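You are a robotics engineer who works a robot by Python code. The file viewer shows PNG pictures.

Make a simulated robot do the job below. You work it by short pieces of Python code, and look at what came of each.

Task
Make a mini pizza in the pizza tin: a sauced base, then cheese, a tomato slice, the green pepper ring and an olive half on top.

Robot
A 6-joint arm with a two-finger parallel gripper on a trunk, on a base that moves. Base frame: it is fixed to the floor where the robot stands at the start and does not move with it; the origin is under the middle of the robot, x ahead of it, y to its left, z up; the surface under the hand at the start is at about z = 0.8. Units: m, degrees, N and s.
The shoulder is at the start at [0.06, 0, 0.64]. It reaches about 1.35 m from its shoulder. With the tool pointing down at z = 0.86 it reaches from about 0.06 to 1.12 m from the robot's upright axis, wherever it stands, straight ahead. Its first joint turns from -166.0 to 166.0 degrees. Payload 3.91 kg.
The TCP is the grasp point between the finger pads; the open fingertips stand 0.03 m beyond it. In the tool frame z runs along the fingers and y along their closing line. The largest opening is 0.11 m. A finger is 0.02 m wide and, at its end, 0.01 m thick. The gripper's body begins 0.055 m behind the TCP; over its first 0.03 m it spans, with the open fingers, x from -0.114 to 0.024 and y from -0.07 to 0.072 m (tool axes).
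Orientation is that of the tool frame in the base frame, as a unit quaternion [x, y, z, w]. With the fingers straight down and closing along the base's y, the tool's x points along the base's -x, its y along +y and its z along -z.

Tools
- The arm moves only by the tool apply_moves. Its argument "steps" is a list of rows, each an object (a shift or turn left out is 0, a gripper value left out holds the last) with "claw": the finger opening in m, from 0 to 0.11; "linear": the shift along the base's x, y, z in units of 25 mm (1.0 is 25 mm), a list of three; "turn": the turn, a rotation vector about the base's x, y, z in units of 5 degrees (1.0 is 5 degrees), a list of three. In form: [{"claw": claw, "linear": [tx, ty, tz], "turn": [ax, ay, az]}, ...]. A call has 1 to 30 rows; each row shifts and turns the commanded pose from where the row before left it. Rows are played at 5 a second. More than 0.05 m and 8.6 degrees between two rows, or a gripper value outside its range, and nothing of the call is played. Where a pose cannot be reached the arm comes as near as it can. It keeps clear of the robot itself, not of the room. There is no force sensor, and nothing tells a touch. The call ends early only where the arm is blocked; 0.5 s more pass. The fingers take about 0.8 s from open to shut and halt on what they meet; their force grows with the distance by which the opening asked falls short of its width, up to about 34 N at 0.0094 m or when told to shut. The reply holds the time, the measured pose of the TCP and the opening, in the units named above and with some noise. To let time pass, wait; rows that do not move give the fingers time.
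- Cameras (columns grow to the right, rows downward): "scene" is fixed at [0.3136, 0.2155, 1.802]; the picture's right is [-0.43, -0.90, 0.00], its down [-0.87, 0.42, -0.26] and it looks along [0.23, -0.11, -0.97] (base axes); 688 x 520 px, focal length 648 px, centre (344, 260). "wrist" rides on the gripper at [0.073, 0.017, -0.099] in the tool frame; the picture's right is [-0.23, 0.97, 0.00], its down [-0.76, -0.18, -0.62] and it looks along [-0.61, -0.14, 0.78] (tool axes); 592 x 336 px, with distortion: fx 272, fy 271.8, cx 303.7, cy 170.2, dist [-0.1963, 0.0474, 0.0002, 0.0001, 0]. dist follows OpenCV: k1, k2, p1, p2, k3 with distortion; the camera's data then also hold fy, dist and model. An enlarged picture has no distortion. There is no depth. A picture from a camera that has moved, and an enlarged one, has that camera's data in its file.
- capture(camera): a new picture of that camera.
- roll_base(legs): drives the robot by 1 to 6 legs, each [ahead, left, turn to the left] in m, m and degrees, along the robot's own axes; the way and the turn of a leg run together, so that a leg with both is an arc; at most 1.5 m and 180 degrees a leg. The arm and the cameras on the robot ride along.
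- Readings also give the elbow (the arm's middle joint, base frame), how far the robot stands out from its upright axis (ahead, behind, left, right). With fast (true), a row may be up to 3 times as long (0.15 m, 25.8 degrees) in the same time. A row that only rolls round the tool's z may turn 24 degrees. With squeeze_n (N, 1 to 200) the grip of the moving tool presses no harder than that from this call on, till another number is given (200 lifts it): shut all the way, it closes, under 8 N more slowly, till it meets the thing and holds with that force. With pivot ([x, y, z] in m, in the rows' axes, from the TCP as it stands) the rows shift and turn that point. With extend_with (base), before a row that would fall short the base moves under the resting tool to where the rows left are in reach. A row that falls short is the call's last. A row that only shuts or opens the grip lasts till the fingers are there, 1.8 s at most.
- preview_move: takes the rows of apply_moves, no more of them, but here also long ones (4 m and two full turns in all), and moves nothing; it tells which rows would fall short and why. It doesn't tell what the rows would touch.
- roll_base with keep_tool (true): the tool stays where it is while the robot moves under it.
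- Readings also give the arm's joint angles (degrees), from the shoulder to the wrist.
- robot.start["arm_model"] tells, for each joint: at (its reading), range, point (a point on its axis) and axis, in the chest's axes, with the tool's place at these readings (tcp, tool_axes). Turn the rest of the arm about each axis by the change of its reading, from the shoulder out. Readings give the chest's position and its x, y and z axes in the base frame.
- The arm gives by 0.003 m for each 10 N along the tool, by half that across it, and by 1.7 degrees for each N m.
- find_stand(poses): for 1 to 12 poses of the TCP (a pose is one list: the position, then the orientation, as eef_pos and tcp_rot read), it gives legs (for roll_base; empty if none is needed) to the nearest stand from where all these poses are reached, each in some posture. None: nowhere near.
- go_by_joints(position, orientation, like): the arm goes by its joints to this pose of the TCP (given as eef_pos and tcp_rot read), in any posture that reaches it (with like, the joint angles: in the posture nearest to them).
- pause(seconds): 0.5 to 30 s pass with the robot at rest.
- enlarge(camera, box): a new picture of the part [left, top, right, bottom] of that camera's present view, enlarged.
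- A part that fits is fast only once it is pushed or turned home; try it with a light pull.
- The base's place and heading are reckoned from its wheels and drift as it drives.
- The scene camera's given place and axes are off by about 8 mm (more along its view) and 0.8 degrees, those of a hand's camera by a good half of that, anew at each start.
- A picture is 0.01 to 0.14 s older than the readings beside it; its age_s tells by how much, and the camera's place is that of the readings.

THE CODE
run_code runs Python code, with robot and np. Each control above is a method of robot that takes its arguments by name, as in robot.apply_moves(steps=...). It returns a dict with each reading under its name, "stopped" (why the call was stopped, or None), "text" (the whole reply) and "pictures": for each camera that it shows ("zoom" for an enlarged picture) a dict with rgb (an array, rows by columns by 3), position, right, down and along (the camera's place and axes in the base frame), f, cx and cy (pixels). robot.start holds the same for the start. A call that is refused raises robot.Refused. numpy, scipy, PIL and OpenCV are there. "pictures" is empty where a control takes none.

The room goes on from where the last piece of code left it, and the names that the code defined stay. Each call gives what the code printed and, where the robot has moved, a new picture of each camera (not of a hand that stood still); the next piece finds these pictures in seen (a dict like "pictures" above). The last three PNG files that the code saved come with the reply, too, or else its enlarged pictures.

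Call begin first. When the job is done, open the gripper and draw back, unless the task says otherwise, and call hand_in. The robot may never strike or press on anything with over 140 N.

Request:
begin()

```text
The code runs in /workdir/runs/start0.
clock: 0.0
eef_pos: [0.5398, -0.3876, 1.1119]
tcp_rot: [0.001, 1.0, 0.0, -0.001]
width: 0.11
joint angles: [39.1, 2.3, 0.0, 83.2, 0.1, 94.3, -39.1]
elbow: [0.1144, -0.0432, 1.2281]
robot x, y, heading: [-0.002, 0.0021, 0.1]
stands out: [0.661, 0.305, 0.305, 0.458]
chest position: [0.0613, 0.0001, 0.6395]
chest axes: [[1.0, 0.0, -0.0027], [0.0, 1.0, 0.0014], [0.0027, -0.0014, 1.0]]
at 0 s; pictures: scene, wrist
```

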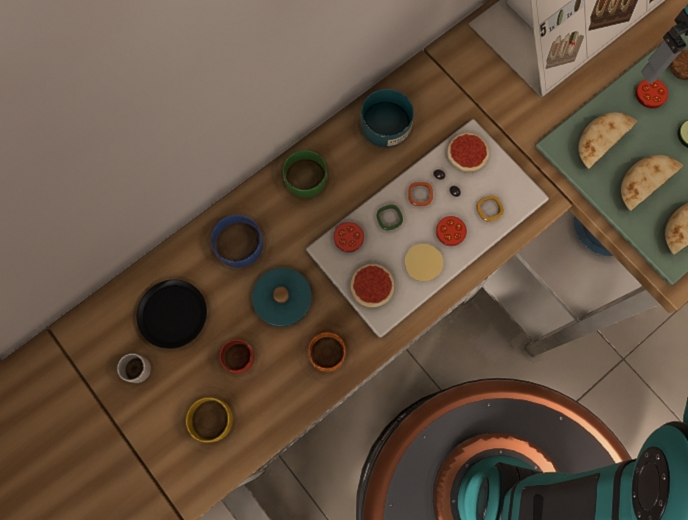

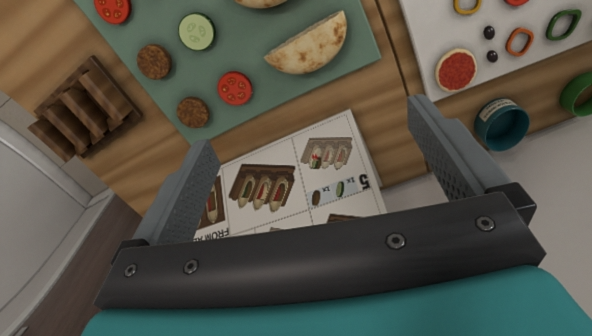

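```python
print(robot.start.keys())
print(robot.start['text'])
print(robot.start['arm_model'])
for k,v in robot.start['pictures'].items():
    print(k,{a:b for a,b in v.items() if a!='rgb'})
r=robot.enlarge(camera='scene',box=[300,100,560,345])
r=robot.enlarge(camera='scene',box=[100,200,360,460])
r=robot.enlarge(camera='scene',box=[270,70,450,210])
print({a:b for a,b in r['pictures']['zoom'].items() if a!='rgb'}, r['pictures']['zoom']['rgb'].shape)
```

```text
dict_keys(['stopped', 'text', 'clock', 'eef_pos', 'tcp_rot', 'width', 'joint angles', 'elbow', 'robot x, y, heading', 'stands out', 'chest position', 'chest axes', 'pictures', 'arm_model'])
clock: 0.0
eef_pos: [0.5398, -0.3876, 1.1119]
tcp_rot: [0.001, 1.0, 0.0, -0.001]
width: 0.11
joint angles: [39.1, 2.3, 0.0, 83.2, 0.1, 94.3, -39.1]
elbow: [0.1144, -0.0432, 1.2281]
robot x, y, heading: [-0.002, 0.0021, 0.1]
stands out: [0.661, 0.305, 0.305, 0.458]
chest position: [0.0613, 0.0001, 0.6395]
chest axes: [[1.0, 0.0, -0.0027], [0.0, 1.0, 0.0014], [0.0027, -0.0014, 1.0]]
{'at': [39.08, 2.31, 0.0, 83.18, 0.09, 94.33, -39.06], 'range': [[-164.0, 164.0], [-84.0, 118.0], [0.0, 0.0], [2.0, 147.0], [-164.0, 164.0], [-115.0, 115.0], [-172.0, 172.0]], 'point': [[-0.0013, 0.0007, -0.1493], [-0.0017, 0.0009, 0.0007], [0.0033, -0.0034, 0.1784], [0.0511, -0.0424, 0.5913], [0.1836, -0.1501, 0.6517], [0.4715, -0.3839, 0.6821], [0.4719, -0.384, 0.6121]], 'axis': [[0.0027, -0.0014, -1.0], [0.6304, 0.7763, 0.0006], [0.0, 0.0, 0.0], [0.6304, 0.7763, 0.0006], [0.7737, -0.6283, 0.0816], [0.6303, 0.7764, 0.0021], [0.006, -0.0022, -1.0]], 'slides': [False, False, False, False, False, False, False], 'tcp': [0.4727, -0.3843, 0.4771], 'tool_axes': [[-1.0, 0.0002, -0.006], [0.0002, 1.0, -0.0022], [0.006, -0.0022, -1.0]]}
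scene {'position': array([0.3136, 0.2155, 1.802 ]), 'right': array([-0.4349, -0.9005,  0.    ]), 'down': array([-0.8704,  0.4204, -0.2561]), 'along': array([ 0.2306, -0.1114, -0.9666]), 'f': 647.6, 'cx': 344.0, 'cy': 260.0, 'age_s': 0.072}
wrist {'position': array([ 0.4648, -0.3697,  1.211 ]), 'right': array([2.283e-01, 9.736e-01, 8.000e-04]), 'down': array([ 0.761 , -0.179 ,  0.6236]), 'along': array([ 0.6073, -0.1417, -0.7818]), 'f': 272.0, 'cx': 303.7, 'cy': 170.2, 'fy': 271.8, 'dist': array([-1.963e-01,  4.740e-02,  2.000e-04,  1.000e-04,  0.000e+00]), 'model': 'radial', 'age_s': 0.039}
{'position': array([0.3136, 0.2155, 1.802 ]), 'right': array([-0.4349, -0.9005,  0.    ]), 'down': array([-0.8704,  0.4204, -0.2561]), 'along': array([ 0.2306, -0.1114, -0.9666]), 'f': 2405.2, 'cx': 284.6, 'cy': 705.7, 'age_s': 0.072} (520, 688, 3)
at 0 s; pictures: 002_zoom.png, 003_zoom.png, 004_zoom.png
```

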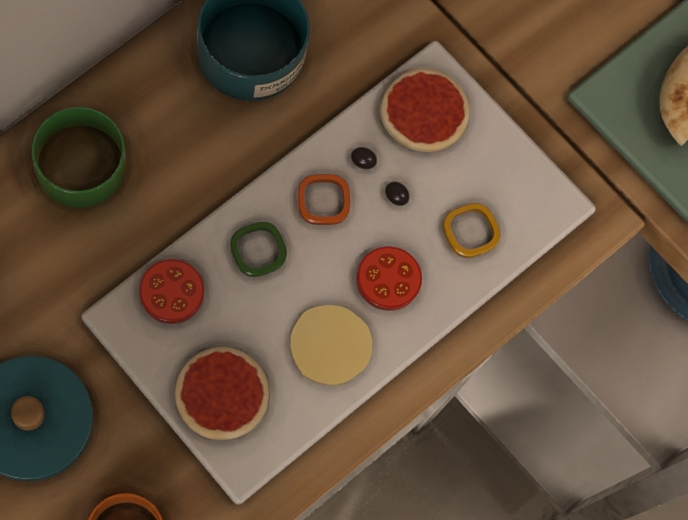

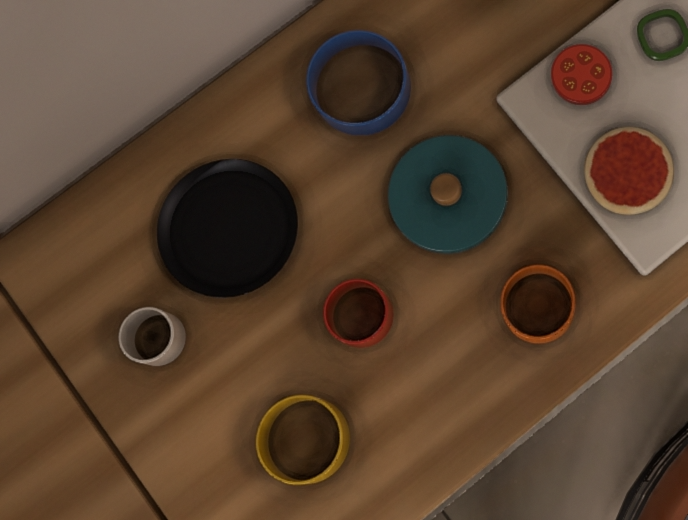

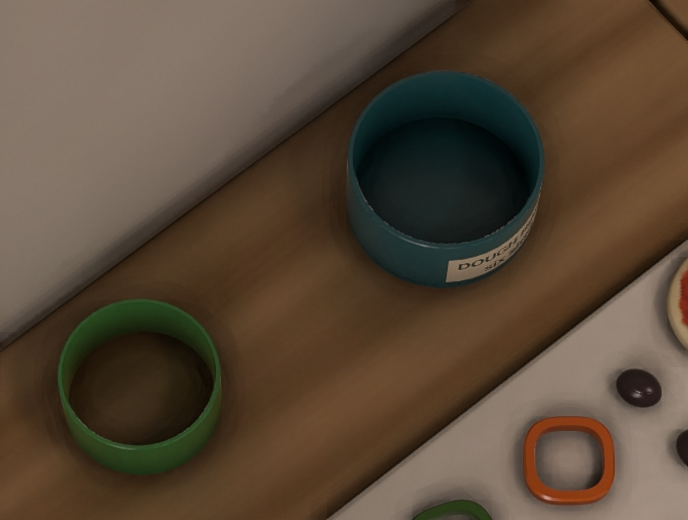

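```python
import cv2
from PIL import Image
from scipy.spatial.transform import Rotation as Rot
def ray(p,u,v):
    if 'dist' in p and p.get('dist') is not None:
        K=np.array([[p['f'],0,p['cx']],[0,p['fy'],p['cy']],[0,0,1.]])
        xy=cv2.undistortPointsIter(np.array([[[u,v]]],float),K,np.array(p['dist']),None,None,(3,100,1e-9))[0,0]
    else:
        xy=[(u-p['cx'])/p['f'],(v-p['cy'])/p['f']]
    d=np.array(p['right'])*xy[0]+np.array(p['down'])*xy[1]+np.array(p['along'])
    return np.array(p['position']),d/np.linalg.norm(d)
def onz(p,u,v,z):
    o,d=ray(p,u,v); return o+d*(z-o[2])/d[2]
def proj(p,X):
    X=np.array(X,float)-p['position']
    x=X@p['right']/(X@p['along']); y=X@p['down']/(X@p['along'])
    if p.get('dist') is not None:
        k1,k2,p1,p2,k3=p['dist']; r2=x*x+y*y; s=1+k1*r2+k2*r2*r2+k3*r2**3
        x,y=x*s+2*p1*x*y+p2*(r2+2*x*x), y*s+p1*(r2+2*y*y)+2*p2*x*y
    return np.array([p['f']*x+p['cx'],p.get('fy',p['f'])*y+p['cy']])
np.set_printoptions(precision=4,suppress=True)
S0=robot.start['pictures']['scene']
px=dict(baseA=(372,285),baseB=(468,151),cheese=(424,262),tomA=(349,237),tomB=(451,230),green=(389,217),orange=(420,194),yellow=(489,208),olA=(439,174),olB=(455,191),tin=(172,313),lid=(281,296),blue=(237,241),white=(134,368),red=(237,356),dough=(386,118),greenc=(305,174),b1=(307,248),b2=(473,120),b3=(549,199),b4=(380,336),w1=(0,359),w2=(424,48),e1=(188,519),e2=(572,207))
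for k,v in px.items(): print(k,onz(S0,*v,0.81))
r=robot.enlarge(camera='scene',box=[115,268,230,358])
r=robot.enlarge(camera='scene',box=[335,210,475,315])
r=robot.enlarge(camera='scene',box=[365,130,515,240])
```

```text
baseA [0.4946 0.0793 0.81  ]
baseB [ 0.6292 -0.1654  0.81  ]
cheese [ 0.4922 -0.0115  0.81  ]
tomA [0.5811 0.0774 0.81  ]
tomB [ 0.5204 -0.0751  0.81  ]
green [0.5833 0.0046 0.81  ]
orange [ 0.5966 -0.0587  0.81  ]
yellow [ 0.5266 -0.1481  0.81  ]
olA [ 0.614  -0.1029  0.81  ]
olB [ 0.5764 -0.1125  0.81  ]
tin [0.5897 0.3784 0.81  ]
lid [0.5407 0.2151 0.81  ]
blue [0.6528 0.2414 0.81  ]
white [0.5362 0.4619 0.81  ]
red [0.4849 0.314  0.81  ]
dough [ 0.7421 -0.07    0.81  ]
greenc [0.7097 0.0953 0.81  ]
b1 [0.5937 0.1456 0.81  ]
b2 [ 0.6752 -0.2     0.81  ]
b3 [ 0.4977 -0.2435  0.81  ]
b4 [0.4174 0.1039 0.81  ]
w1 [0.6377 0.6408 0.81  ]
w2 [ 0.8326 -0.1893  0.81  ]
e1 [0.3018 0.4694 0.81  ]
e2 [ 0.4696 -0.27    0.81  ]
at 0 s; pictures: 005_zoom.png, 006_zoom.png, 007_zoom.png
```

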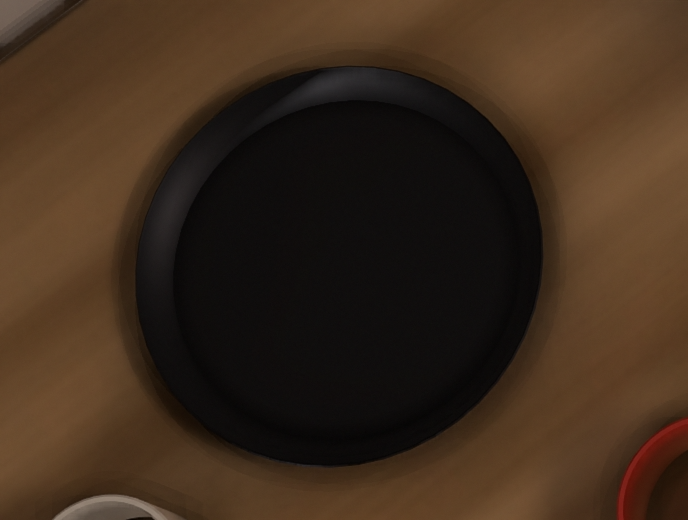

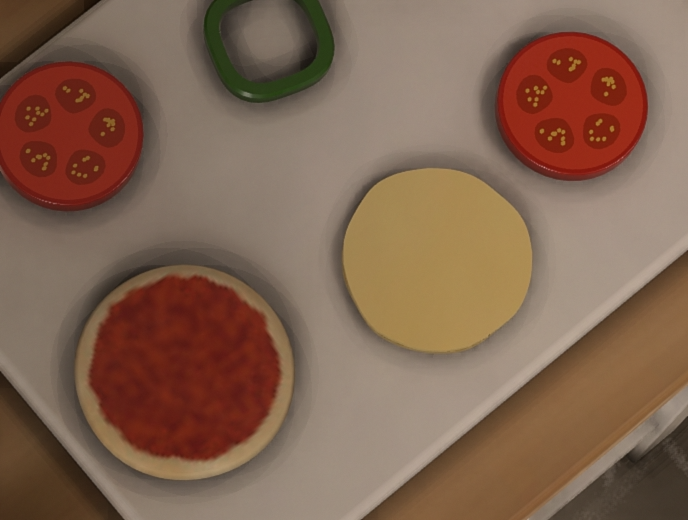

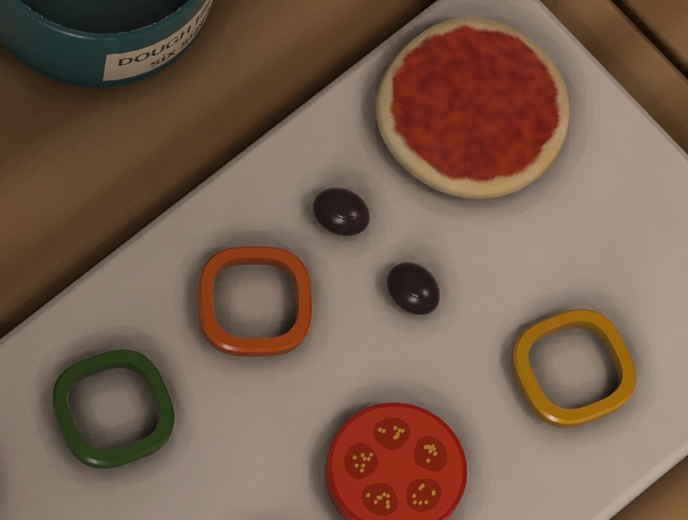

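```python
cur=dict(pos=np.array(robot.start['eef_pos']),q=np.array(robot.start['tcp_rot']),w=0.11)
log=[]
def upd(r):
    cur['pos']=np.array(r['eef_pos']);cur['q']=np.array(r['tcp_rot']);cur['w']=r['width'];cur['r']=r
    return r
R0=Rot.from_quat([0,1,0,0])
def Ryaw(yaw,pitch=0,roll=0):
    # yaw about base z; pitch about the yawed y (closing line), roll about yawed x
    return Rot.from_euler('z',yaw,degrees=True)*Rot.from_euler('y',pitch,degrees=True)*Rot.from_euler('x',roll,degrees=True)*R0
cmd=dict(pos=cur['pos'].copy(),R=Rot.from_quat(cur['q']))
def rows_to(pos=None,R=None,claw=None,step=0.04,astep=7,frm=None):
    p0,Rr=(cmd['pos'],cmd['R']) if frm is None else frm
    d=np.zeros(3) if pos is None else np.array(pos,float)-p0
    rv=np.zeros(3) if R is None else np.degrees((R*Rr.inv()).as_rotvec())
    n=max(1,int(np.ceil(max(np.linalg.norm(d)/step,np.linalg.norm(rv)/astep))))
    rows=[]
    for i in range(n):
        row={'linear':(d/n/0.025).tolist(),'turn':(rv/n/5).tolist()}
        if claw is not None: row['claw']=claw
        rows.append(row)
    return rows
def show(r):
    e=(Rot.from_quat(r['tcp_rot'])*R0.inv()).as_euler('ZYX',degrees=True)
    print('t',r['clock'],'pos',r['eef_pos'],'ypr',e.round(2),'w',r['width'],'stop',r['stopped'],'| cmd',cmd['pos'])
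def move(pos=None,R=None,claw=None,step=0.04,astep=7,quiet=False,**kw):
    rows=rows_to(pos,R,claw,step,astep)
    for i in range(0,len(rows),30):
        r=upd(robot.apply_moves(steps=rows[i:i+30],**kw))
        if r['stopped']:
            print('STOPPED',r['text']); cmd['pos']=cur['pos'].copy(); cmd['R']=Rot.from_quat(cur['q']); return r
    if pos is not None: cmd['pos']=np.array(pos,float)
    if R is not None: cmd['R']=R
    if not quiet: show(r)
    return r
r=move([0.42,-0.2,1.11],Ryaw(0))
r=move([0.42,0.0,1.02],Ryaw(0))
print(r['text'])
V1=robot.capture(camera='wrist')['pictures']['wrist']
```

```text
t 2.6 pos [0.4176, -0.1993, 1.1121] ypr [-0.11  0.11  0.11] w 0.11 stop None | cmd [ 0.42 -0.2   1.11]
t 4.4 pos [0.4153, 0.0003, 1.0219] ypr [ 0.11  0.11 -0.11] w 0.11 stop None | cmd [0.42 0.   1.02]
clock: 4.4
eef_pos: [0.4153, 0.0003, 1.0219]
tcp_rot: [-0.001, 1.0, -0.001, -0.001]
width: 0.11
joint angles: [-0.2, -23.5, 0.0, 115.6, -0.2, 87.8, 0.2]
elbow: [-0.1339, -0.0019, 1.2015]
joints allow a turn about the tool's z of: [170.0, -170.0]
robot x, y, heading: [-0.002, 0.0021, 0.1]
stands out: [0.538, 0.305, 0.305, 0.305]
chest position: [0.0611, 0.0004, 0.6396]
chest axes: [[1.0, -0.0001, -0.0011], [0.0001, 1.0, 0.0], [0.0011, 0.0, 1.0]]
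at 4 s; pictures: scene, wrist
```

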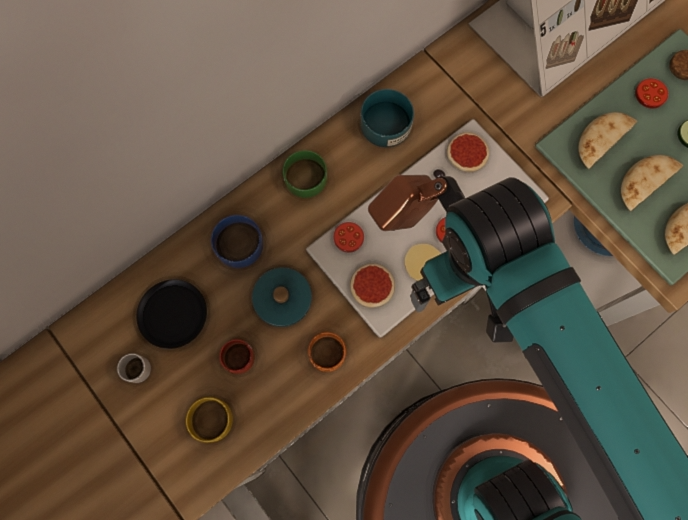

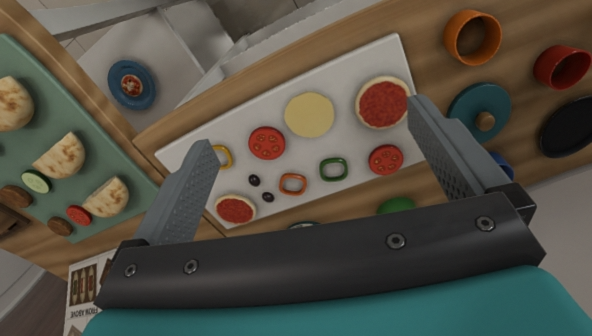

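```python
def zoom(cam,box):
    p=robot.enlarge(camera=cam,box=[int(b) for b in box])['pictures']['zoom']; return p
Z1a=zoom('wrist',[240,60,430,190])
Z1b=zoom('wrist',[200,120,360,230])
Z1c=zoom('wrist',[430,0,592,170])
for z in (Z1a,Z1b,Z1c): print({a:b for a,b in z.items() if a!='rgb'}, z['rgb'].shape)
print({a:b for a,b in V1.items() if a!='rgb'})
```

```text
{'position': array([0.3428, 0.0183, 1.1216]), 'right': array([ 0.2267,  0.9739, -0.002 ]), 'down': array([ 0.7625, -0.1762,  0.6225]), 'along': array([ 0.606 , -0.1426, -0.7826]), 'f': 648.1, 'cx': 212.1, 'cy': 285.0, 'age_s': 0.045} (335, 592, 3)
{'position': array([0.3428, 0.0183, 1.1216]), 'right': array([ 0.2267,  0.9739, -0.002 ]), 'down': array([ 0.7625, -0.1762,  0.6225]), 'along': array([ 0.606 , -0.1426, -0.7826]), 'f': 795.1, 'cx': 369.9, 'cy': 152.4, 'age_s': 0.045} (335, 592, 3)
{'position': array([0.3428, 0.0183, 1.1216]), 'right': array([ 0.2267,  0.9739, -0.002 ]), 'down': array([ 0.7625, -0.1762,  0.6225]), 'along': array([ 0.606 , -0.1426, -0.7826]), 'f': 428.0, 'cx': -12.3, 'cy': 334.8, 'age_s': 0.045} (335, 592, 3)
{'position': array([0.3428, 0.0183, 1.1216]), 'right': array([ 0.2267,  0.9739, -0.002 ]), 'down': array([ 0.7625, -0.1762,  0.6225]), 'along': array([ 0.606 , -0.1426, -0.7826]), 'f': 272.0, 'cx': 303.7, 'cy': 170.2, 'fy': 271.8, 'dist': array([-0.1963,  0.0474,  0.0002,  0.0001,  0.    ]), 'model': 'radial', 'age_s': 0.045}
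at 4 s; pictures: 012_zoom.png, 013_zoom.png, 014_zoom.png
```

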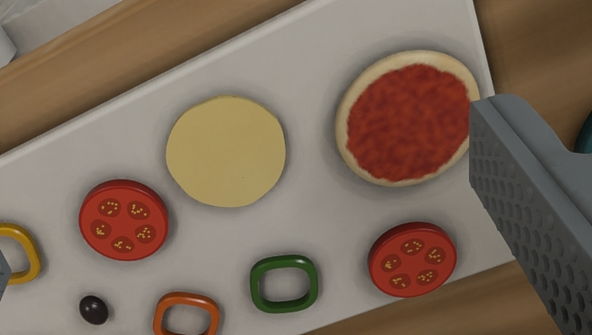

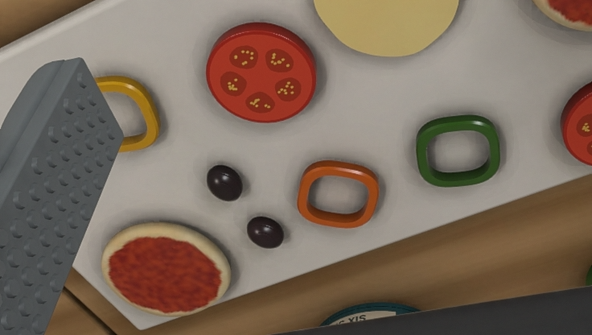

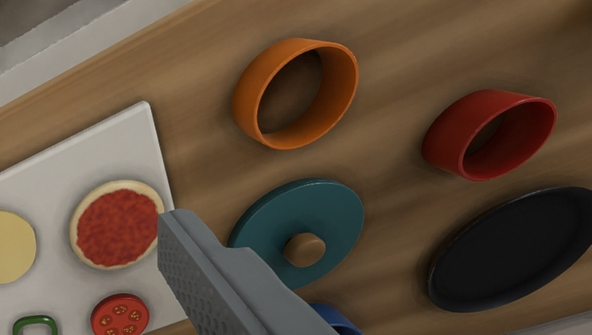

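```python
def tri(obs):
    A=np.zeros((3,3));b=np.zeros(3);rs=[]
    for p,u,v in obs:
        o,d=ray(p,u,v);M=np.eye(3)-np.outer(d,d);A+=M;b+=M@o;rs.append((o,M))
    X=np.linalg.solve(A,b)
    return X,[round(float(np.linalg.norm(M@(X-o))),4) for o,M in rs]
V0=robot.start['pictures']['wrist']
print('tomA',tri([(Z1a,413,263),(S0,349,236.5)]))
print('tomB',tri([(Z1a,123,224),(S0,451.5,230)]))
print('cheese',tri([(Z1a,226,152),(S0,424,262)]))
print('green',tri([(Z1a,284,286),(S0,389.5,216.5),(V0,563,25)]), tri([(Z1a,284,286),(V0,563,25)]))
print('olA',tri([(Z1b,265,232),(S0,439,174),(V0,492,56)]),tri([(Z1b,265,232),(V0,492,56)]))
print('olB',tri([(Z1b,225,183),(S0,455,191),(V0,489,33)]),tri([(Z1b,225,183),(V0,489,33)]))
print('corner b4',tri([(Z1c,148,101),(S0,380,336)]))
```

```text
tomA (array([0.5768, 0.0789, 0.831 ]), [0.0012, 0.0012])
tomB (array([ 0.5153, -0.07  ,  0.8331]), [0.0009, 0.0009])
cheese (array([ 0.4897, -0.0086,  0.8264]), [0.0009, 0.0009])
green (array([0.5847, 0.0046, 0.819 ]), [0.0023, 0.0034, 0.0017]) (array([0.5869, 0.0045, 0.8185]), [0.0009, 0.0009])
olA (array([ 0.6165, -0.1034,  0.8153]), [0.0028, 0.0044, 0.0022]) (array([ 0.6189, -0.1046,  0.8156]), [0.001, 0.001])
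olB (array([ 0.5795, -0.1128,  0.815 ]), [0.0028, 0.0046, 0.0023]) (array([ 0.5819, -0.1138,  0.8153]), [0.0007, 0.0007])
corner b4 (array([0.4169, 0.1046, 0.8173]), [0.0003, 0.0003])
at 4 s; pictures: none, as the robot has not moved
```

```python
def sync(): cmd['pos']=cur['pos'].copy(); cmd['R']=Rot.from_quat(cur['q'])
P=dict(tomA=[0.580,0.079,0.82],tomB=[0.519,-0.072,0.82],cheese=[0.492,-0.01,0.815],green=[0.586,0.0045,0.818],olA=[0.618,-0.104,0.816],olB=[0.581,-0.113,0.816],baseA=[0.494,0.08,0.82])
def zoomat(p,X,half,cam='wrist'):
    c=proj(p,X); D=(np.array(X)-p['position'])@p['along']; h=p['f']*half/D
    H,W=p['rgb'].shape[:2]
    if not(h*0.5<c[0]<W-h*0.5 and h*0.5<c[1]<H-h*0.5): return None
    return zoom(cam,[max(0,c[0]-h*1.3),max(0,c[1]-h),min(W,c[0]+h*1.3),min(H,c[1]+h)])
views=[]
def takeview(names=('tomA','tomB','green','olB','cheese')):
    r=upd(robot.pause(seconds=0.5))
    p=robot.capture(camera='wrist')['pictures']['wrist']
    v=dict(pos=cur['pos'].copy(),q=cur['q'].copy(),p=p,z={})
    for n in names:
        z=zoomat(p,P[n],0.04)
        if z is not None: v['z'][n]=z
    views.append(v); return v
sync()
takeview()
for pos,yaw in [([0.49,0.0,0.96],0),([0.52,0.03,0.96],-50),([0.54,-0.02,0.97],50)]:
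    sync(); move(pos,Ryaw(yaw)); takeview()
def sheet(ims,fn,cols=2):
    h=max(i.shape[0] for i in ims);w=max(i.shape[1] for i in ims)
    rows=(len(ims)+cols-1)//cols
    out=np.zeros((rows*h,cols*w,3),np.uint8)
    for k,i in enumerate(ims): out[k//cols*h:k//cols*h+i.shape[0],k%cols*w:k%cols*w+i.shape[1]]=i
    Image.fromarray(out).save(fn)
sheet([v['p']['rgb'] for v in views],'v.png')
sheet([v['z'][n]['rgb'] for v in views for n in ('tomA','tomB') if n in v['z']],'t.png')
```

```text
t 6.1 pos [0.492, 0.0026, 0.9592] ypr [0.11 0.   0.  ] w 0.11 stop None | cmd [0.49 0.   0.96]
t 8.7 pos [0.5204, 0.0272, 0.9616] ypr [-50.31  -0.1   -0.21] w 0.11 stop None | cmd [0.52 0.03 0.96]
t 12.6 pos [0.539, -0.0188, 0.9699] ypr [50.05 -0.35  0.47] w 0.11 stop None | cmd [ 0.54 -0.02  0.97]
at 13 s; pictures: scene, wrist, v.png, t.png
```

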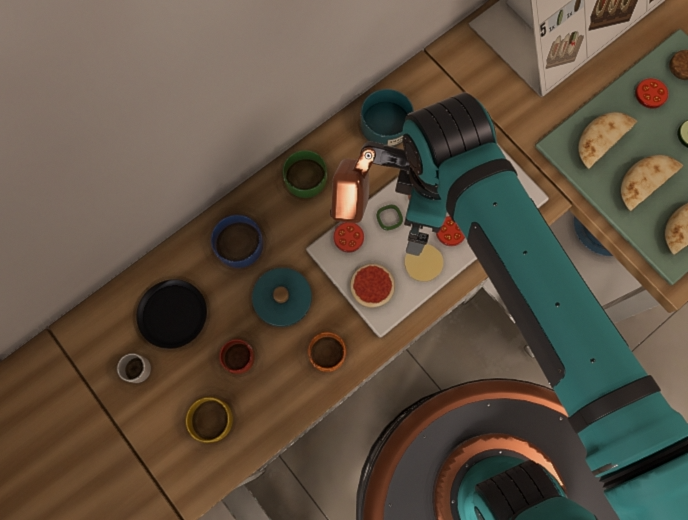

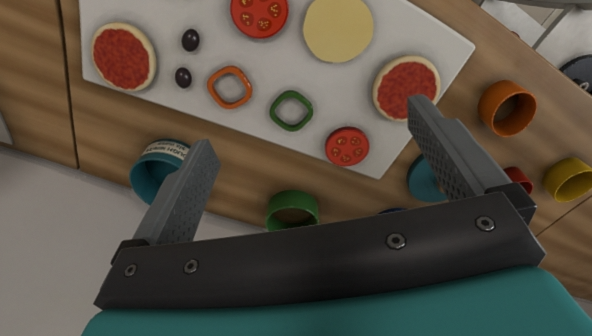

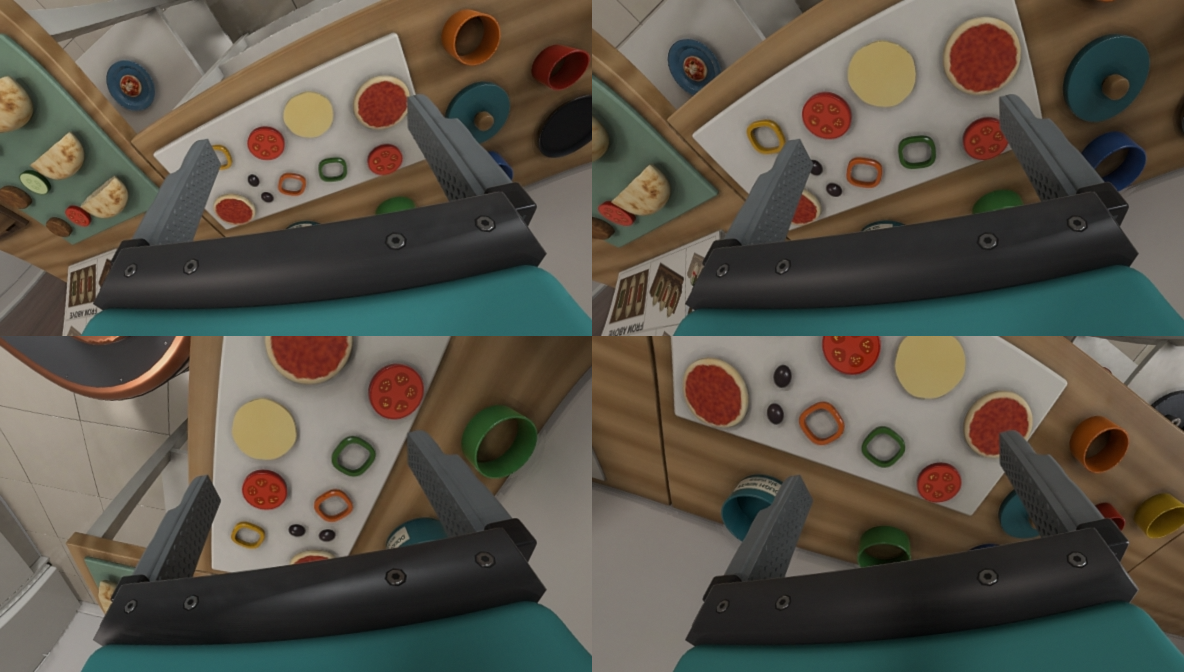

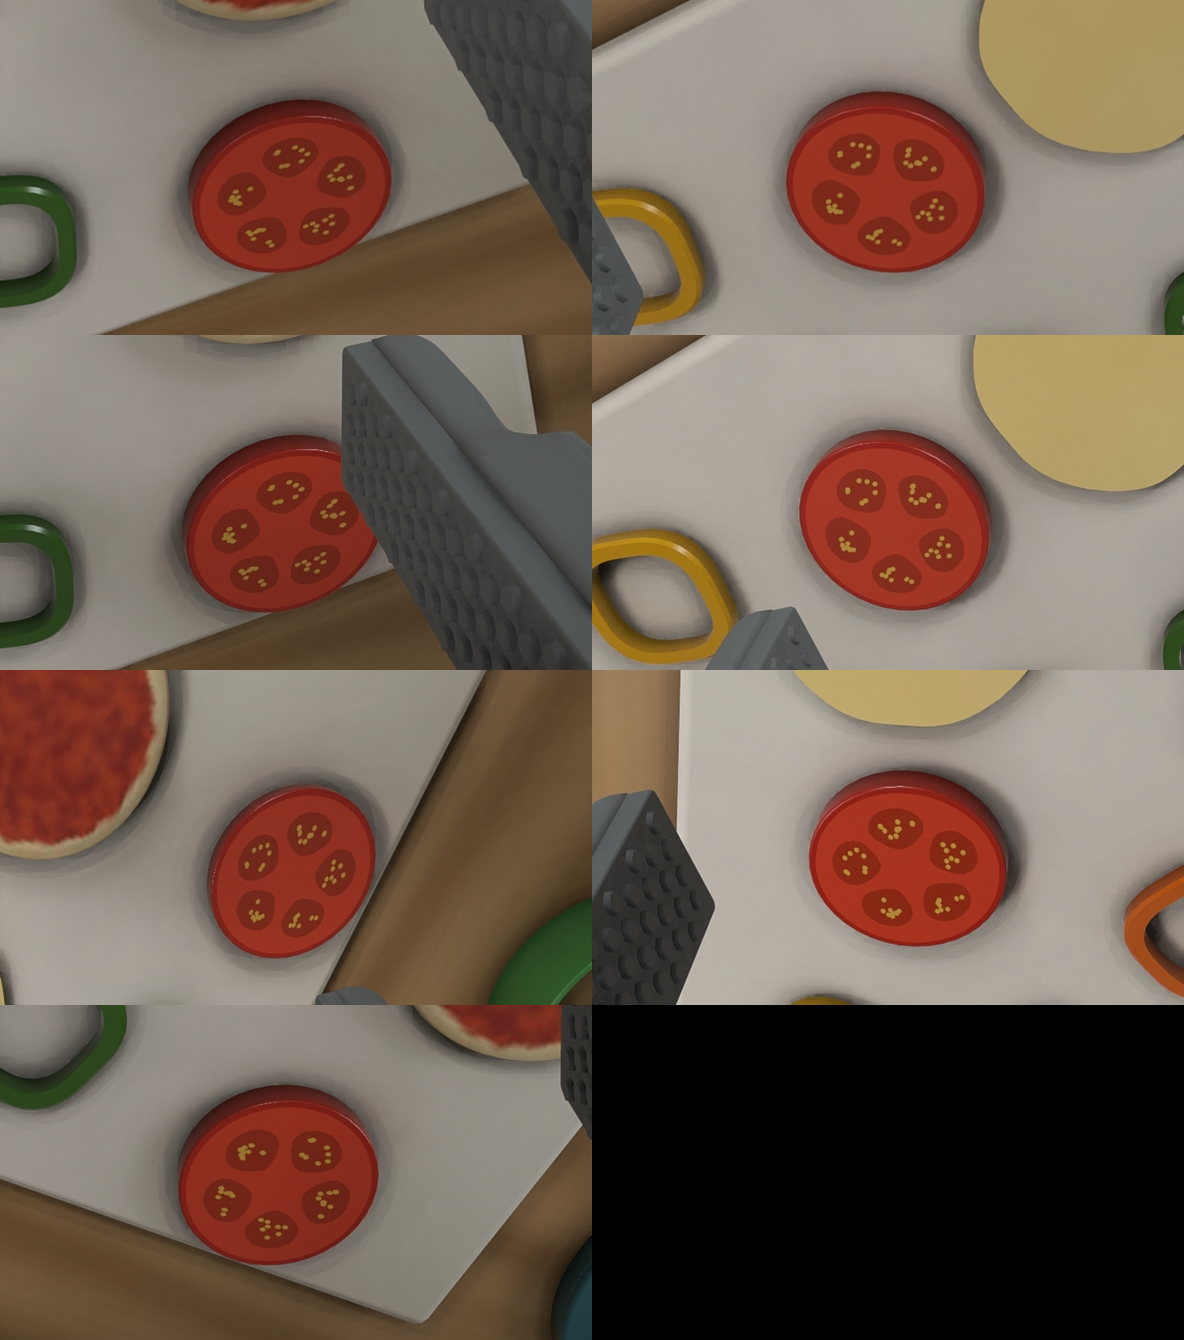

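```python
for i in range(4):
    r=robot.pause(seconds=0.5); print(r['eef_pos'],r['tcp_rot'],r['joint angles'],r['robot x, y, heading'],r['chest position'])
upd(r)
for pos,R in [([0.50,-0.04,0.96],Ryaw(50)),([0.50,0.02,0.95],Ryaw(10,20)),([0.50,0.0,0.95],Ryaw(0,-20)),([0.51,0.03,0.93],Ryaw(-20,0))]:
    sync(); move(pos,R); takeview()
sheet([v['p']['rgb'] for v in views[4:]],'v.png')
sheet([v['z'][n]['rgb'] for v in views[4:] for n in ('tomA','tomB') if n in v['z']],'t.png')
```

```text
[0.5389, -0.0188, 0.97] [-0.422, 0.907, 0.006, 0.001] [2.4, -11.1, 0.0, 111.6, 0.6, 79.5, -52.4] [-0.002, 0.0021, 0.1] [0.0617, 0.0004, 0.6395]
[0.5389, -0.0188, 0.97] [-0.422, 0.907, 0.006, 0.001] [2.4, -11.1, 0.0, 111.6, 0.6, 79.5, -52.4] [-0.002, 0.0021, 0.1] [0.0617, 0.0004, 0.6395]
[0.5389, -0.0188, 0.97] [-0.422, 0.907, 0.006, 0.001] [2.4, -11.1, 0.0, 111.6, 0.6, 79.5, -52.4] [-0.002, 0.0021, 0.1] [0.0617, 0.0004, 0.6395]
[0.5389, -0.0188, 0.97] [-0.422, 0.907, 0.006, 0.001] [2.4, -11.1, 0.0, 111.6, 0.6, 79.5, -52.4] [-0.002, 0.0021, 0.1] [0.0617, 0.0004, 0.6395]
t 16.1 pos [0.5002, -0.0401, 0.9608] ypr [50.31  0.2  -0.16] w 0.11 stop None | cmd [ 0.5  -0.04  0.96]
t 18.6 pos [0.5011, 0.0195, 0.9477] ypr [ 9.85 19.67 -0.27] w 0.11 stop None | cmd [0.5  0.02 0.95]
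t 21.0 pos [0.5003, 0.0004, 0.95] ypr [ -0.04 -19.81   0.24] w 0.11 stop None | cmd [0.5  0.   0.95]
t 23.1 pos [0.5095, 0.0276, 0.9298] ypr [-19.92   0.13   0.09] w 0.11 stop None | cmd [0.51 0.03 0.93]
at 24 s; pictures: scene, wrist, v.png, t.png
```

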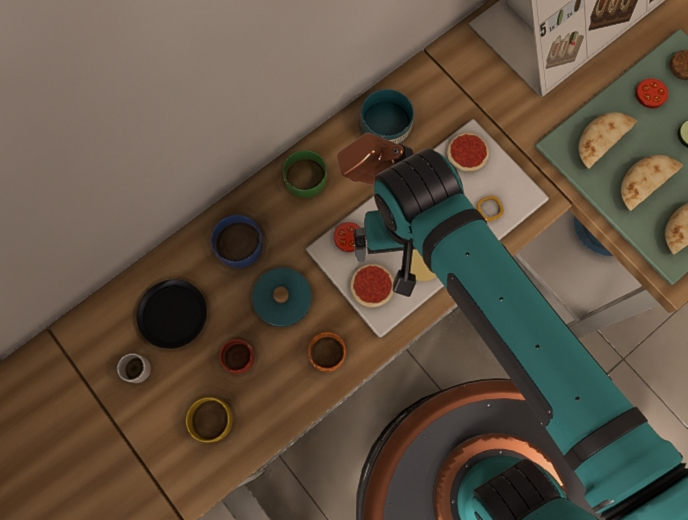

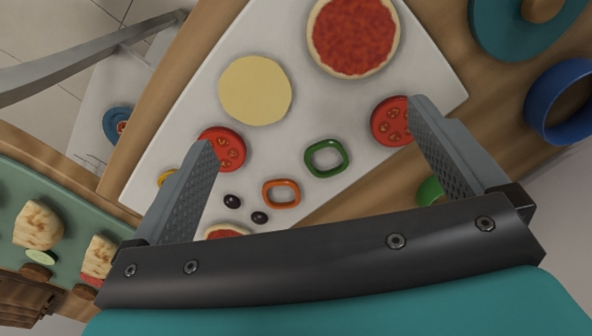

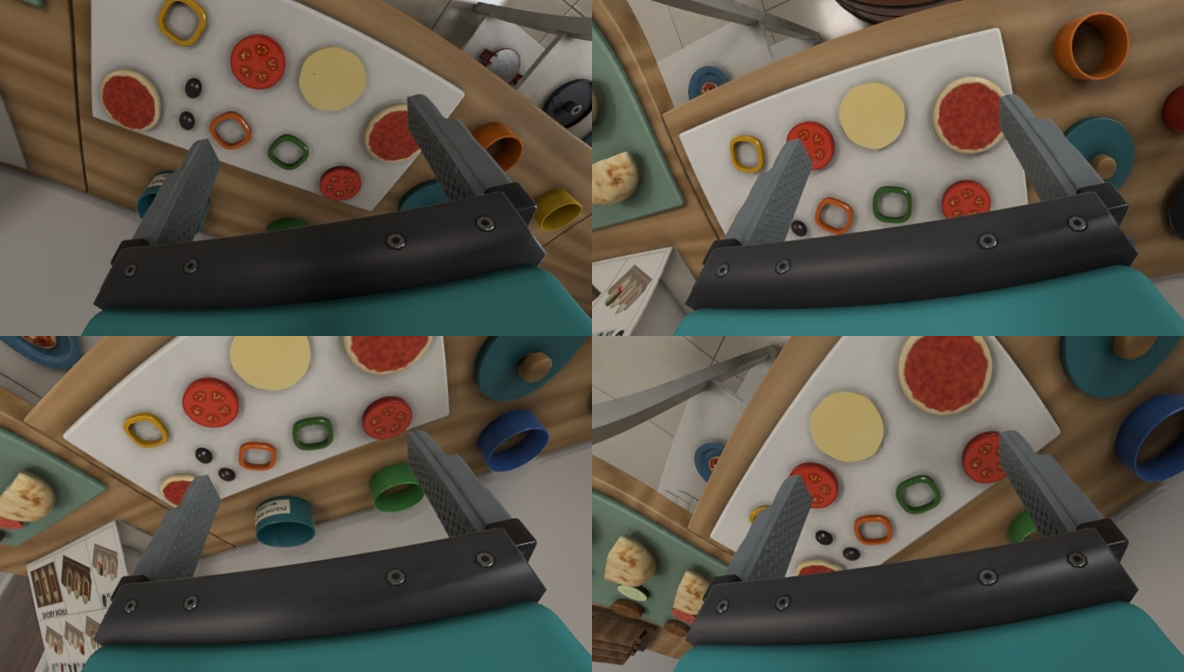

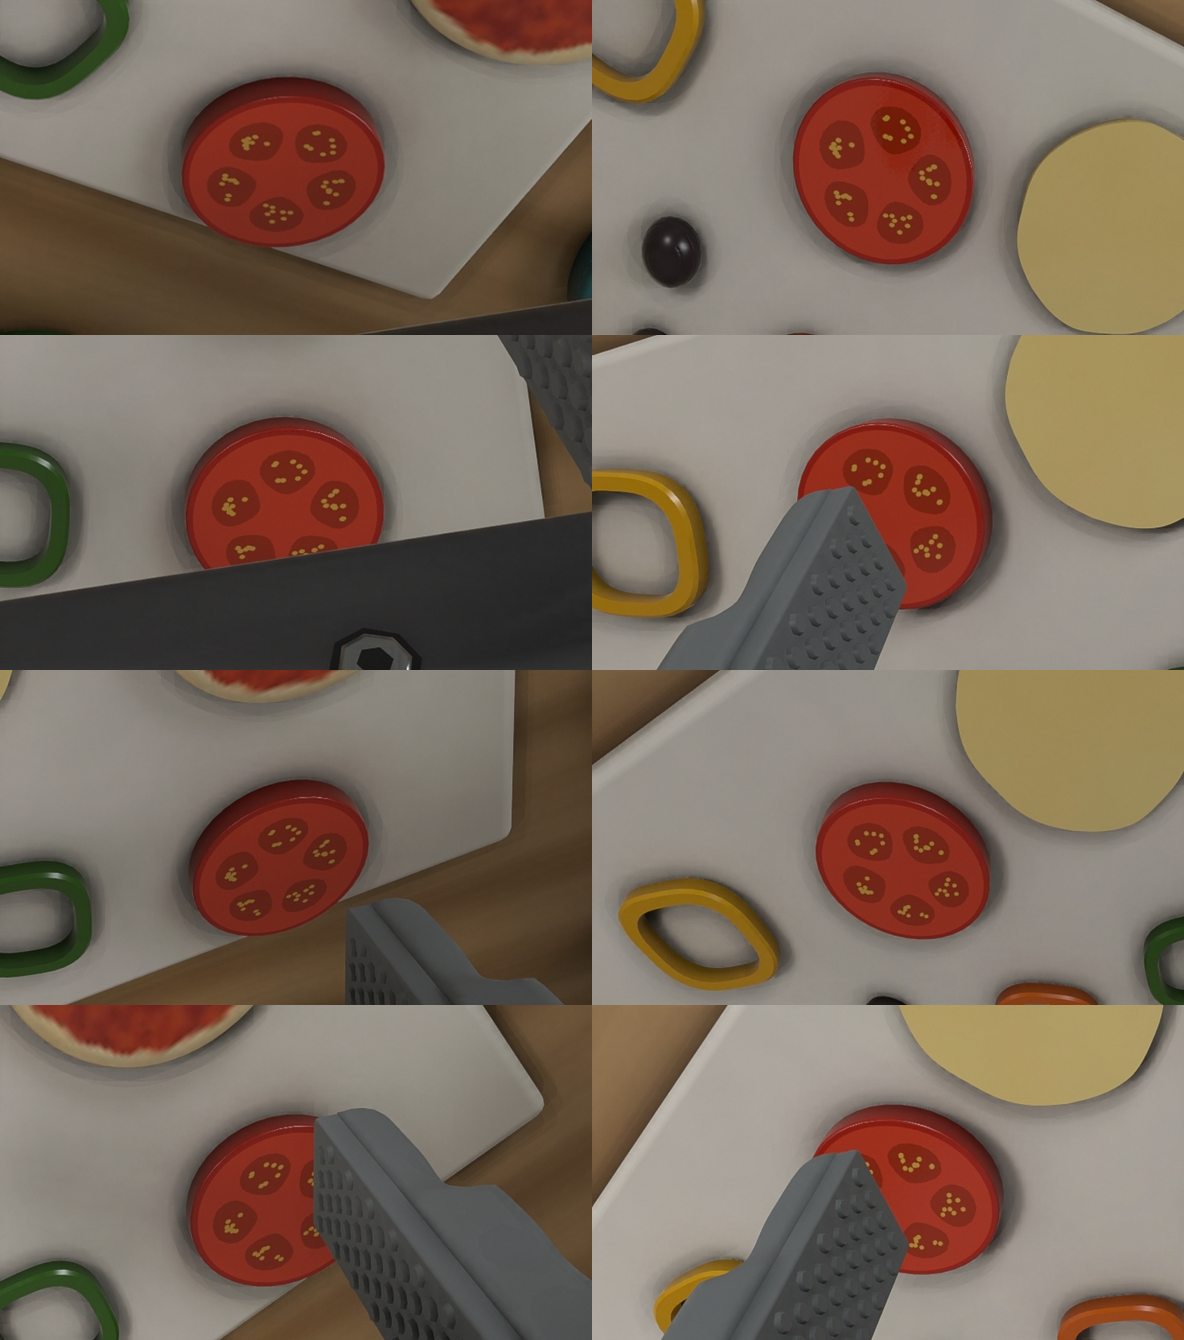

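```python
from scipy import ndimage as ndi
from scipy.optimize import least_squares
def seeds(z):
    im=z['rgb'].astype(float); R_,G,B=im[...,0],im[...,1],im[...,2]
    red=(R_>G*1.9)&(R_>B*2.2)&(R_>60)
    lab,n=ndi.label(red); 
    c=[(np.sum(lab[100:235,200:390]==i),i) for i in range(1,n+1)]; i=max(c)[1]
    m=ndi.binary_fill_holes(lab==i); m=ndi.binary_erosion(m,iterations=4)
    s=m&(G/(R_+1)>0.55)&(R_>90)
    d=ndi.binary_dilation(s,iterations=8); l,n=ndi.label(d); out=[]
    for i in range(1,n+1):
        mm=s&(l==i)
        if mm.sum()>40:
            y,x=np.nonzero(mm); out.append((x.mean(),y.mean(),mm.sum()))
    return out
obs=[];ref={}
for n in ('tomA','tomB'):
    z=views[0]['z'][n]; ref[n]=[onz(z,u,v,0.821) for u,v,a in seeds(z)]; print(n,len(ref[n]))
for k,vw in enumerate(views):
    for j,n in enumerate(('tomA','tomB')):
        if n not in vw['z']: continue
        z=vw['z'][n]; ss=seeds(z)
        if len(ss)<5 or (k,n) in [(1,'tomA'),(5,'tomA'),(7,'tomA'),(7,'tomB')]: print('skip',k,n,len(ss)); continue
        X=np.array([onz(z,u,v,0.821) for u,v,a in ss]); off=X.mean(0)-np.mean(ref[n],0); print(k,n,len(ss),X.mean(0))
        for (u,v,a),x in zip(ss,X):
            i=int(np.argmin([np.linalg.norm(x-off-r_) for r_ in ref[n]]))
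            obs.append((k,j*5+i,(u-z['cx'])/z['f'],(v-z['cy'])/z['f']))
def camR(p): 
    M=np.array([p['right'],p['down'],p['along']]).T
    return Rot.from_matrix(M).as_matrix()
def res(x,w=1):
    dr=Rot.from_rotvec(x[:3]).as_matrix(); dt=x[3:6]; X=x[6:].reshape(-1,3); out=[]
    for k,i,a,b in obs:
        p=views[k]['p']; M=camR(p); o=p['position']+M@dt; Y=(M@dr).T@(X[i]-o)
        out+= [(Y[0]/Y[2]-a)*Y[2]*1000,(Y[1]/Y[2]-b)*Y[2]*1000]
    return np.r_[out,x[:3]/np.radians(0.5)*w,x[3:6]/0.004*w]
x0=np.r_[np.zeros(6),np.array(ref['tomA']+ref['tomB']).ravel()]
sol=least_squares(res,x0,args=(0.7,)); x=sol.x
print('rot deg',np.degrees(x[:3]),'dt',x[3:6],'rms mm',np.sqrt(np.mean(sol.fun[:-6]**2)))
X=x[6:].reshape(-1,3); print(X[:5].mean(0),X[5:].mean(0)); print(X)
for k in range(len(views)):
    e=np.array([sol.fun[2*m:2*m+2] for m,o in enumerate(obs) if o[0]==k]); 
    if len(e): print(k,e.mean(0))
```

```text
tomA 5
tomB 5
0 tomA 5 [0.5872 0.0776 0.821 ]
0 tomB 5 [ 0.5236 -0.0769  0.821 ]
skip 1 tomA 5
1 tomB 5 [ 0.5231 -0.076   0.821 ]
2 tomA 5 [0.5878 0.0756 0.821 ]
2 tomB 5 [ 0.5247 -0.0783  0.821 ]
3 tomA 5 [0.5839 0.0772 0.821 ]
4 tomA 5 [0.5828 0.077  0.821 ]
4 tomB 5 [ 0.5202 -0.0769  0.821 ]
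skip 5 tomA 4
skip 5 tomB 3
6 tomA 5 [0.5865 0.0779 0.821 ]
6 tomB 5 [ 0.5237 -0.0765  0.821 ]
skip 7 tomA 3
skip 7 tomB 3
rot deg [ 0.3653 -0.1384 -0.3252] dt [-0.0022  0.002  -0.0017] rms mm 0.22782884827889904
[0.5852 0.0751 0.8205] [ 0.5221 -0.0799  0.8217]
[[ 0.5721  0.0762  0.8205]
 [ 0.5811  0.0879  0.8203]
 [ 0.5818  0.0621  0.8207]
 [ 0.5955  0.0826  0.8205]
 [ 0.5956  0.0668  0.8206]
 [ 0.5092 -0.0828  0.8217]
 [ 0.5144 -0.069   0.8217]
 [ 0.5227 -0.0932  0.8218]
 [ 0.5297 -0.0697  0.8216]
 [ 0.5345 -0.0846  0.8217]]
0 [ 0.0935 -0.2275]
1 [-0.4298 -0.0793]
2 [0.1153 0.1342]
3 [ 0.2812 -0.1197]
4 [-0.1251  0.271 ]
6 [-0.0163 -0.072 ]
at 24 s; pictures: none, as the robot has not moved
```

```python
CAL=x[:6].copy()
def fix(p):
    if p.get('fixed'): return p
    q=dict(p); M=camR(p); M2=M@Rot.from_rotvec(CAL[:3]).as_matrix()
    q['position']=p['position']+M@CAL[3:6]; q['right'],q['down'],q['along']=M2.T; q['fixed']=True
    return q
def toolpts(pos,q,pts): return np.array(pos)+Rot.from_quat(q).apply(pts)
def mark(p,pts,col=(0,255,0),scale=1,im=None):
    if im is None: im=cv2.resize(p['rgb'],None,fx=scale,fy=scale,interpolation=cv2.INTER_CUBIC)
    for X in pts:
        u,v=(proj(p,X)+0.5)*scale-0.5
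        if abs(u)<5000 and abs(v)<5000: cv2.circle(im,(int(round(u)),int(round(v))),1,col,-1)
    return im
vw=views[7]
tips=[[sx*0.01,sy*0.055,0.03] for sx in np.linspace(-1,1,5) for sy in(-1,1)]+[[0.01,sy*0.065,0.03] for sy in(-1,1)]
T=toolpts(vw['pos'],vw['q'],tips)
ims=[]
for n in('tomA','tomB'):
    z=vw['z'][n]; im=mark(fix(z),T); im=mark(z,T,(255,255,0),im=im); ims.append(im)
sheet(ims,'f.png')
sheet([v['z']['cheese']['rgb'] for v in views if 'cheese' in v['z']],'c.png')
# board corner
print(tri([(fix(views[3]['z']['tomA']),422,1322-1005),(fix(views[4]['z']['tomA']),431,298),(fix(views[6]['z']['tomA']),509,837-670),(fix(views[7]['z']['tomA']),543,1103-1005)]))
```

```text
(array([0.5986, 0.1448, 0.8112]), [0.0003, 0.0006, 0.0011, 0.0003])
at 24 s; pictures: f.png, c.png
```

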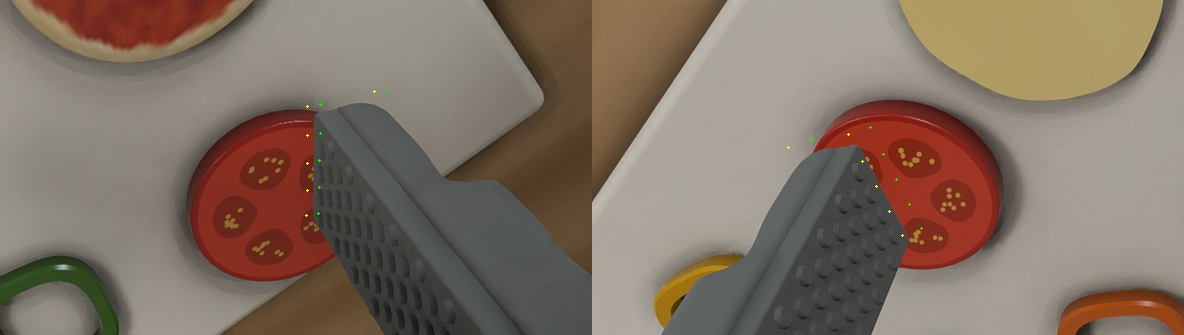

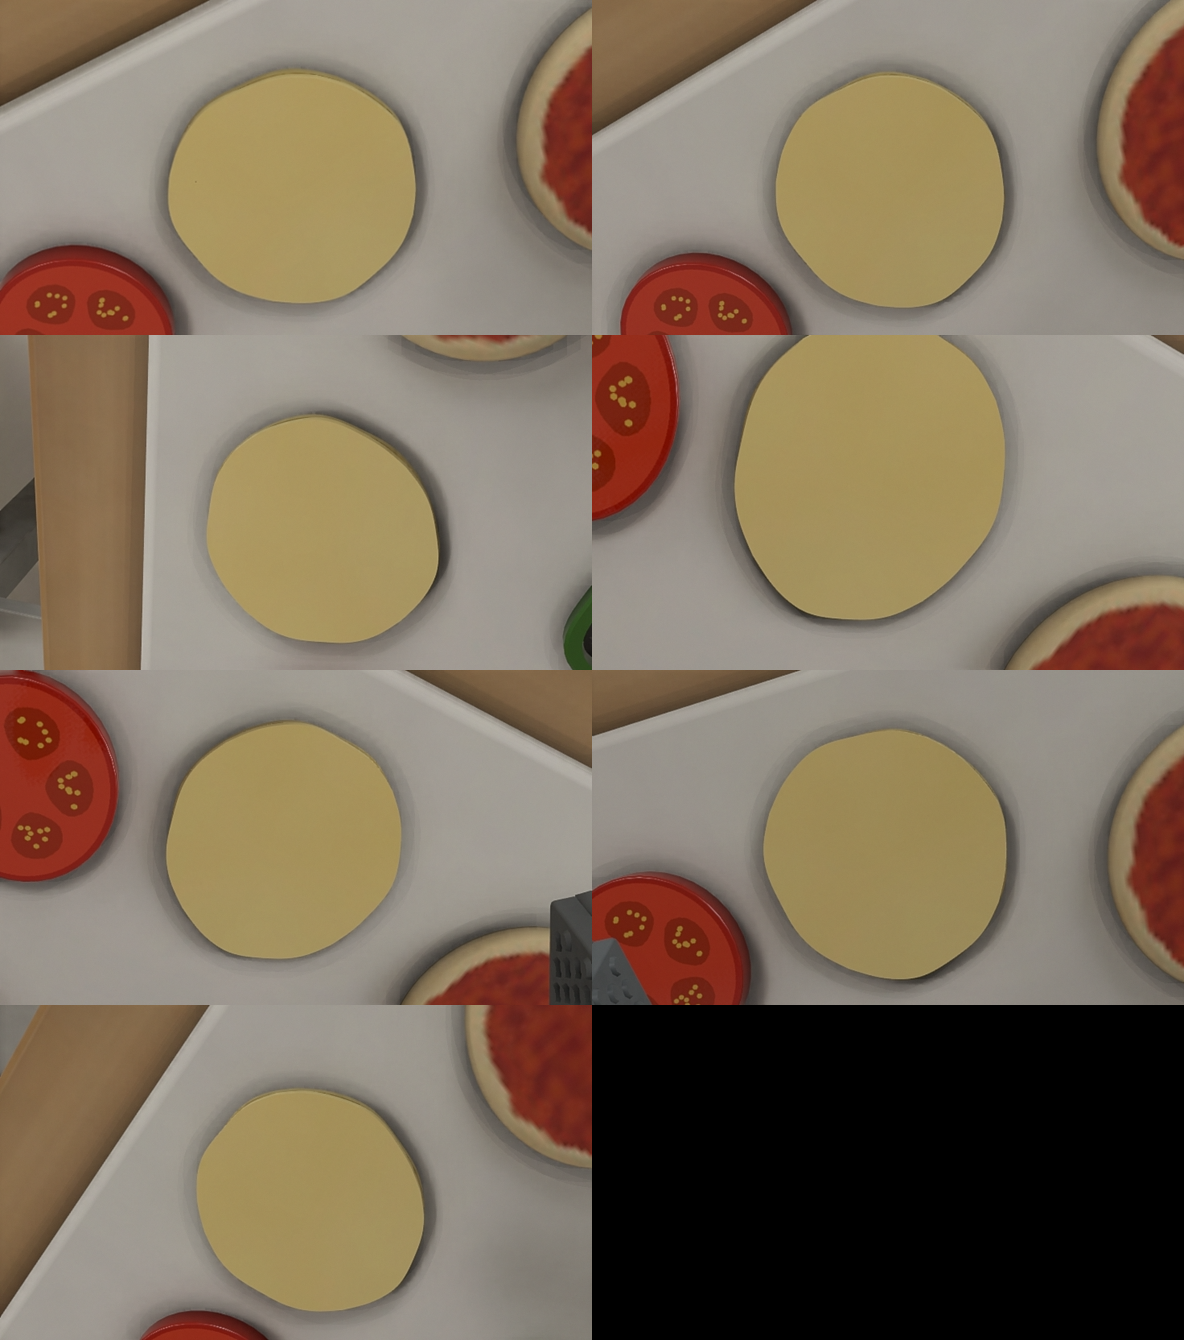

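```python
FR=zoom('wrist',[375,85,465,140]); FL=zoom('wrist',[160,128,250,183])
r=cur['r']; print(r['eef_pos'],r['tcp_rot'])
sheet([FL['rgb'],FR['rgb']],'f.png')
```

```text
[0.5096, 0.0276, 0.9297] [0.173, 0.985, 0.001, -0.001]
at 24 s; pictures: f.png
```

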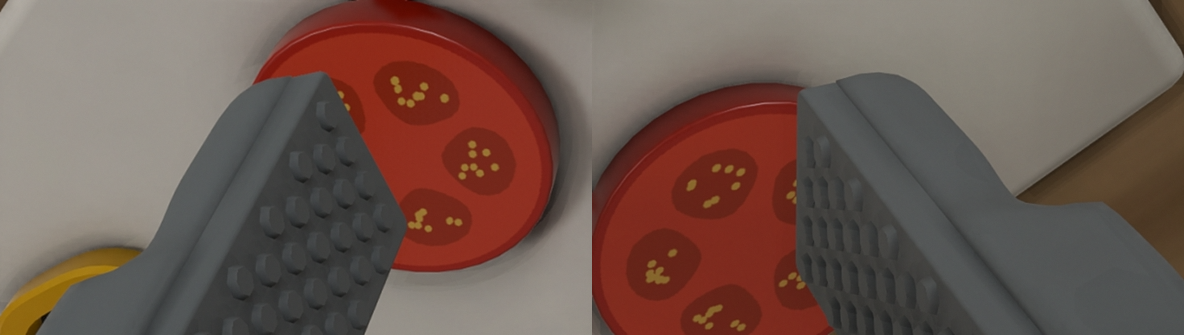

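```python
Rt=Rot.from_quat(cur['q'])
for p,u,v,sy in [(FL,324,72,-1),(FL,407,222,-1),(FR,798-592,92,1),(FR,797-592,270,1)]:
    o,d=ray(fix(p),u,v); o=Rt.inv().apply(o-cur['pos']); d=Rt.inv().apply(d)
    print('at y', o+d*(sy*0.055-o[1])/d[1],' at z=.03',o+d*(0.03-o[2])/d[2])
print(o)
def contour(z,maskfn,seed=None):
    im=z['rgb'].astype(float); m=maskfn(im[...,0],im[...,1],im[...,2]); m=ndi.binary_opening(m,iterations=1)
    lab,n=ndi.label(m); H,W=m.shape
    i=max([(np.sum(lab[H//2-70:H//2+70,W//2-90:W//2+90]==i),i) for i in range(1,n+1)])[1]
    m=ndi.binary_fill_holes(lab==i)
    c=max(cv2.findContours(m.astype(np.uint8),cv2.RETR_EXTERNAL,cv2.CHAIN_APPROX_NONE)[0],key=len)[:,0]
    return c
def cen(pts):
    M=cv2.moments((pts[:,:2]*1000).astype(np.float32)); return np.array([M['m10'],M['m01']])/M['m00']/1000, 2*np.sqrt(M['m00']/np.pi)/1000
yel=lambda R_,G,B:(G>B*1.35)&(G>R_*0.75)&(R_>90)
CH={}
for zz in (0.812,0.816):
  for k,v in enumerate(views):
    if 'cheese' in v['z'] and k!=3:
        z=fix(v['z']['cheese']); c=contour(z,yel); pts=np.array([onz(z,*uv,zz) for uv in c[::4]]); CH[k]=pts; print(zz,k,cen(pts))
```

```text
at y [ 0.0105 -0.055   0.0238]  at z=.03 [ 0.0074 -0.0584  0.03  ]
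at y [-0.0081 -0.055   0.0245]  at z=.03 [-0.0116 -0.058   0.03  ]
at y [0.007  0.055  0.0328]  at z=.03 [0.0083 0.0542 0.03  ]
at y [-0.0127  0.055   0.0321]  at z=.03 [-0.0113  0.0544  0.03  ]
[ 0.0728  0.0142 -0.1009]
0.812 0 (array([ 0.4973, -0.0157]), np.float64(0.06374929673348902))
0.812 1 (array([ 0.4966, -0.0153]), np.float64(0.0635478989547212))
0.812 2 (array([ 0.4947, -0.0172]), np.float64(0.0637241194668996))
0.812 4 (array([ 0.4957, -0.0139]), np.float64(0.06340736284547806))
0.812 5 (array([ 0.4952, -0.0159]), np.float64(0.0633078971459192))
0.812 7 (array([ 0.4965, -0.0177]), np.float64(0.06362827607972829))
0.816 0 (array([ 0.4953, -0.0153]), np.float64(0.06293176202062753))
0.816 1 (array([ 0.4953, -0.0148]), np.float64(0.06252668143415285))
0.816 2 (array([ 0.4945, -0.0154]), np.float64(0.06270826139363728))
0.816 4 (array([ 0.4948, -0.015 ]), np.float64(0.06239616667894619))
0.816 5 (array([ 0.4947, -0.0152]), np.float64(0.06232280321209343))
0.816 7 (array([ 0.4955, -0.0161]), np.float64(0.0624650914047051))
at 24 s; pictures: none, as the robot has not moved
```

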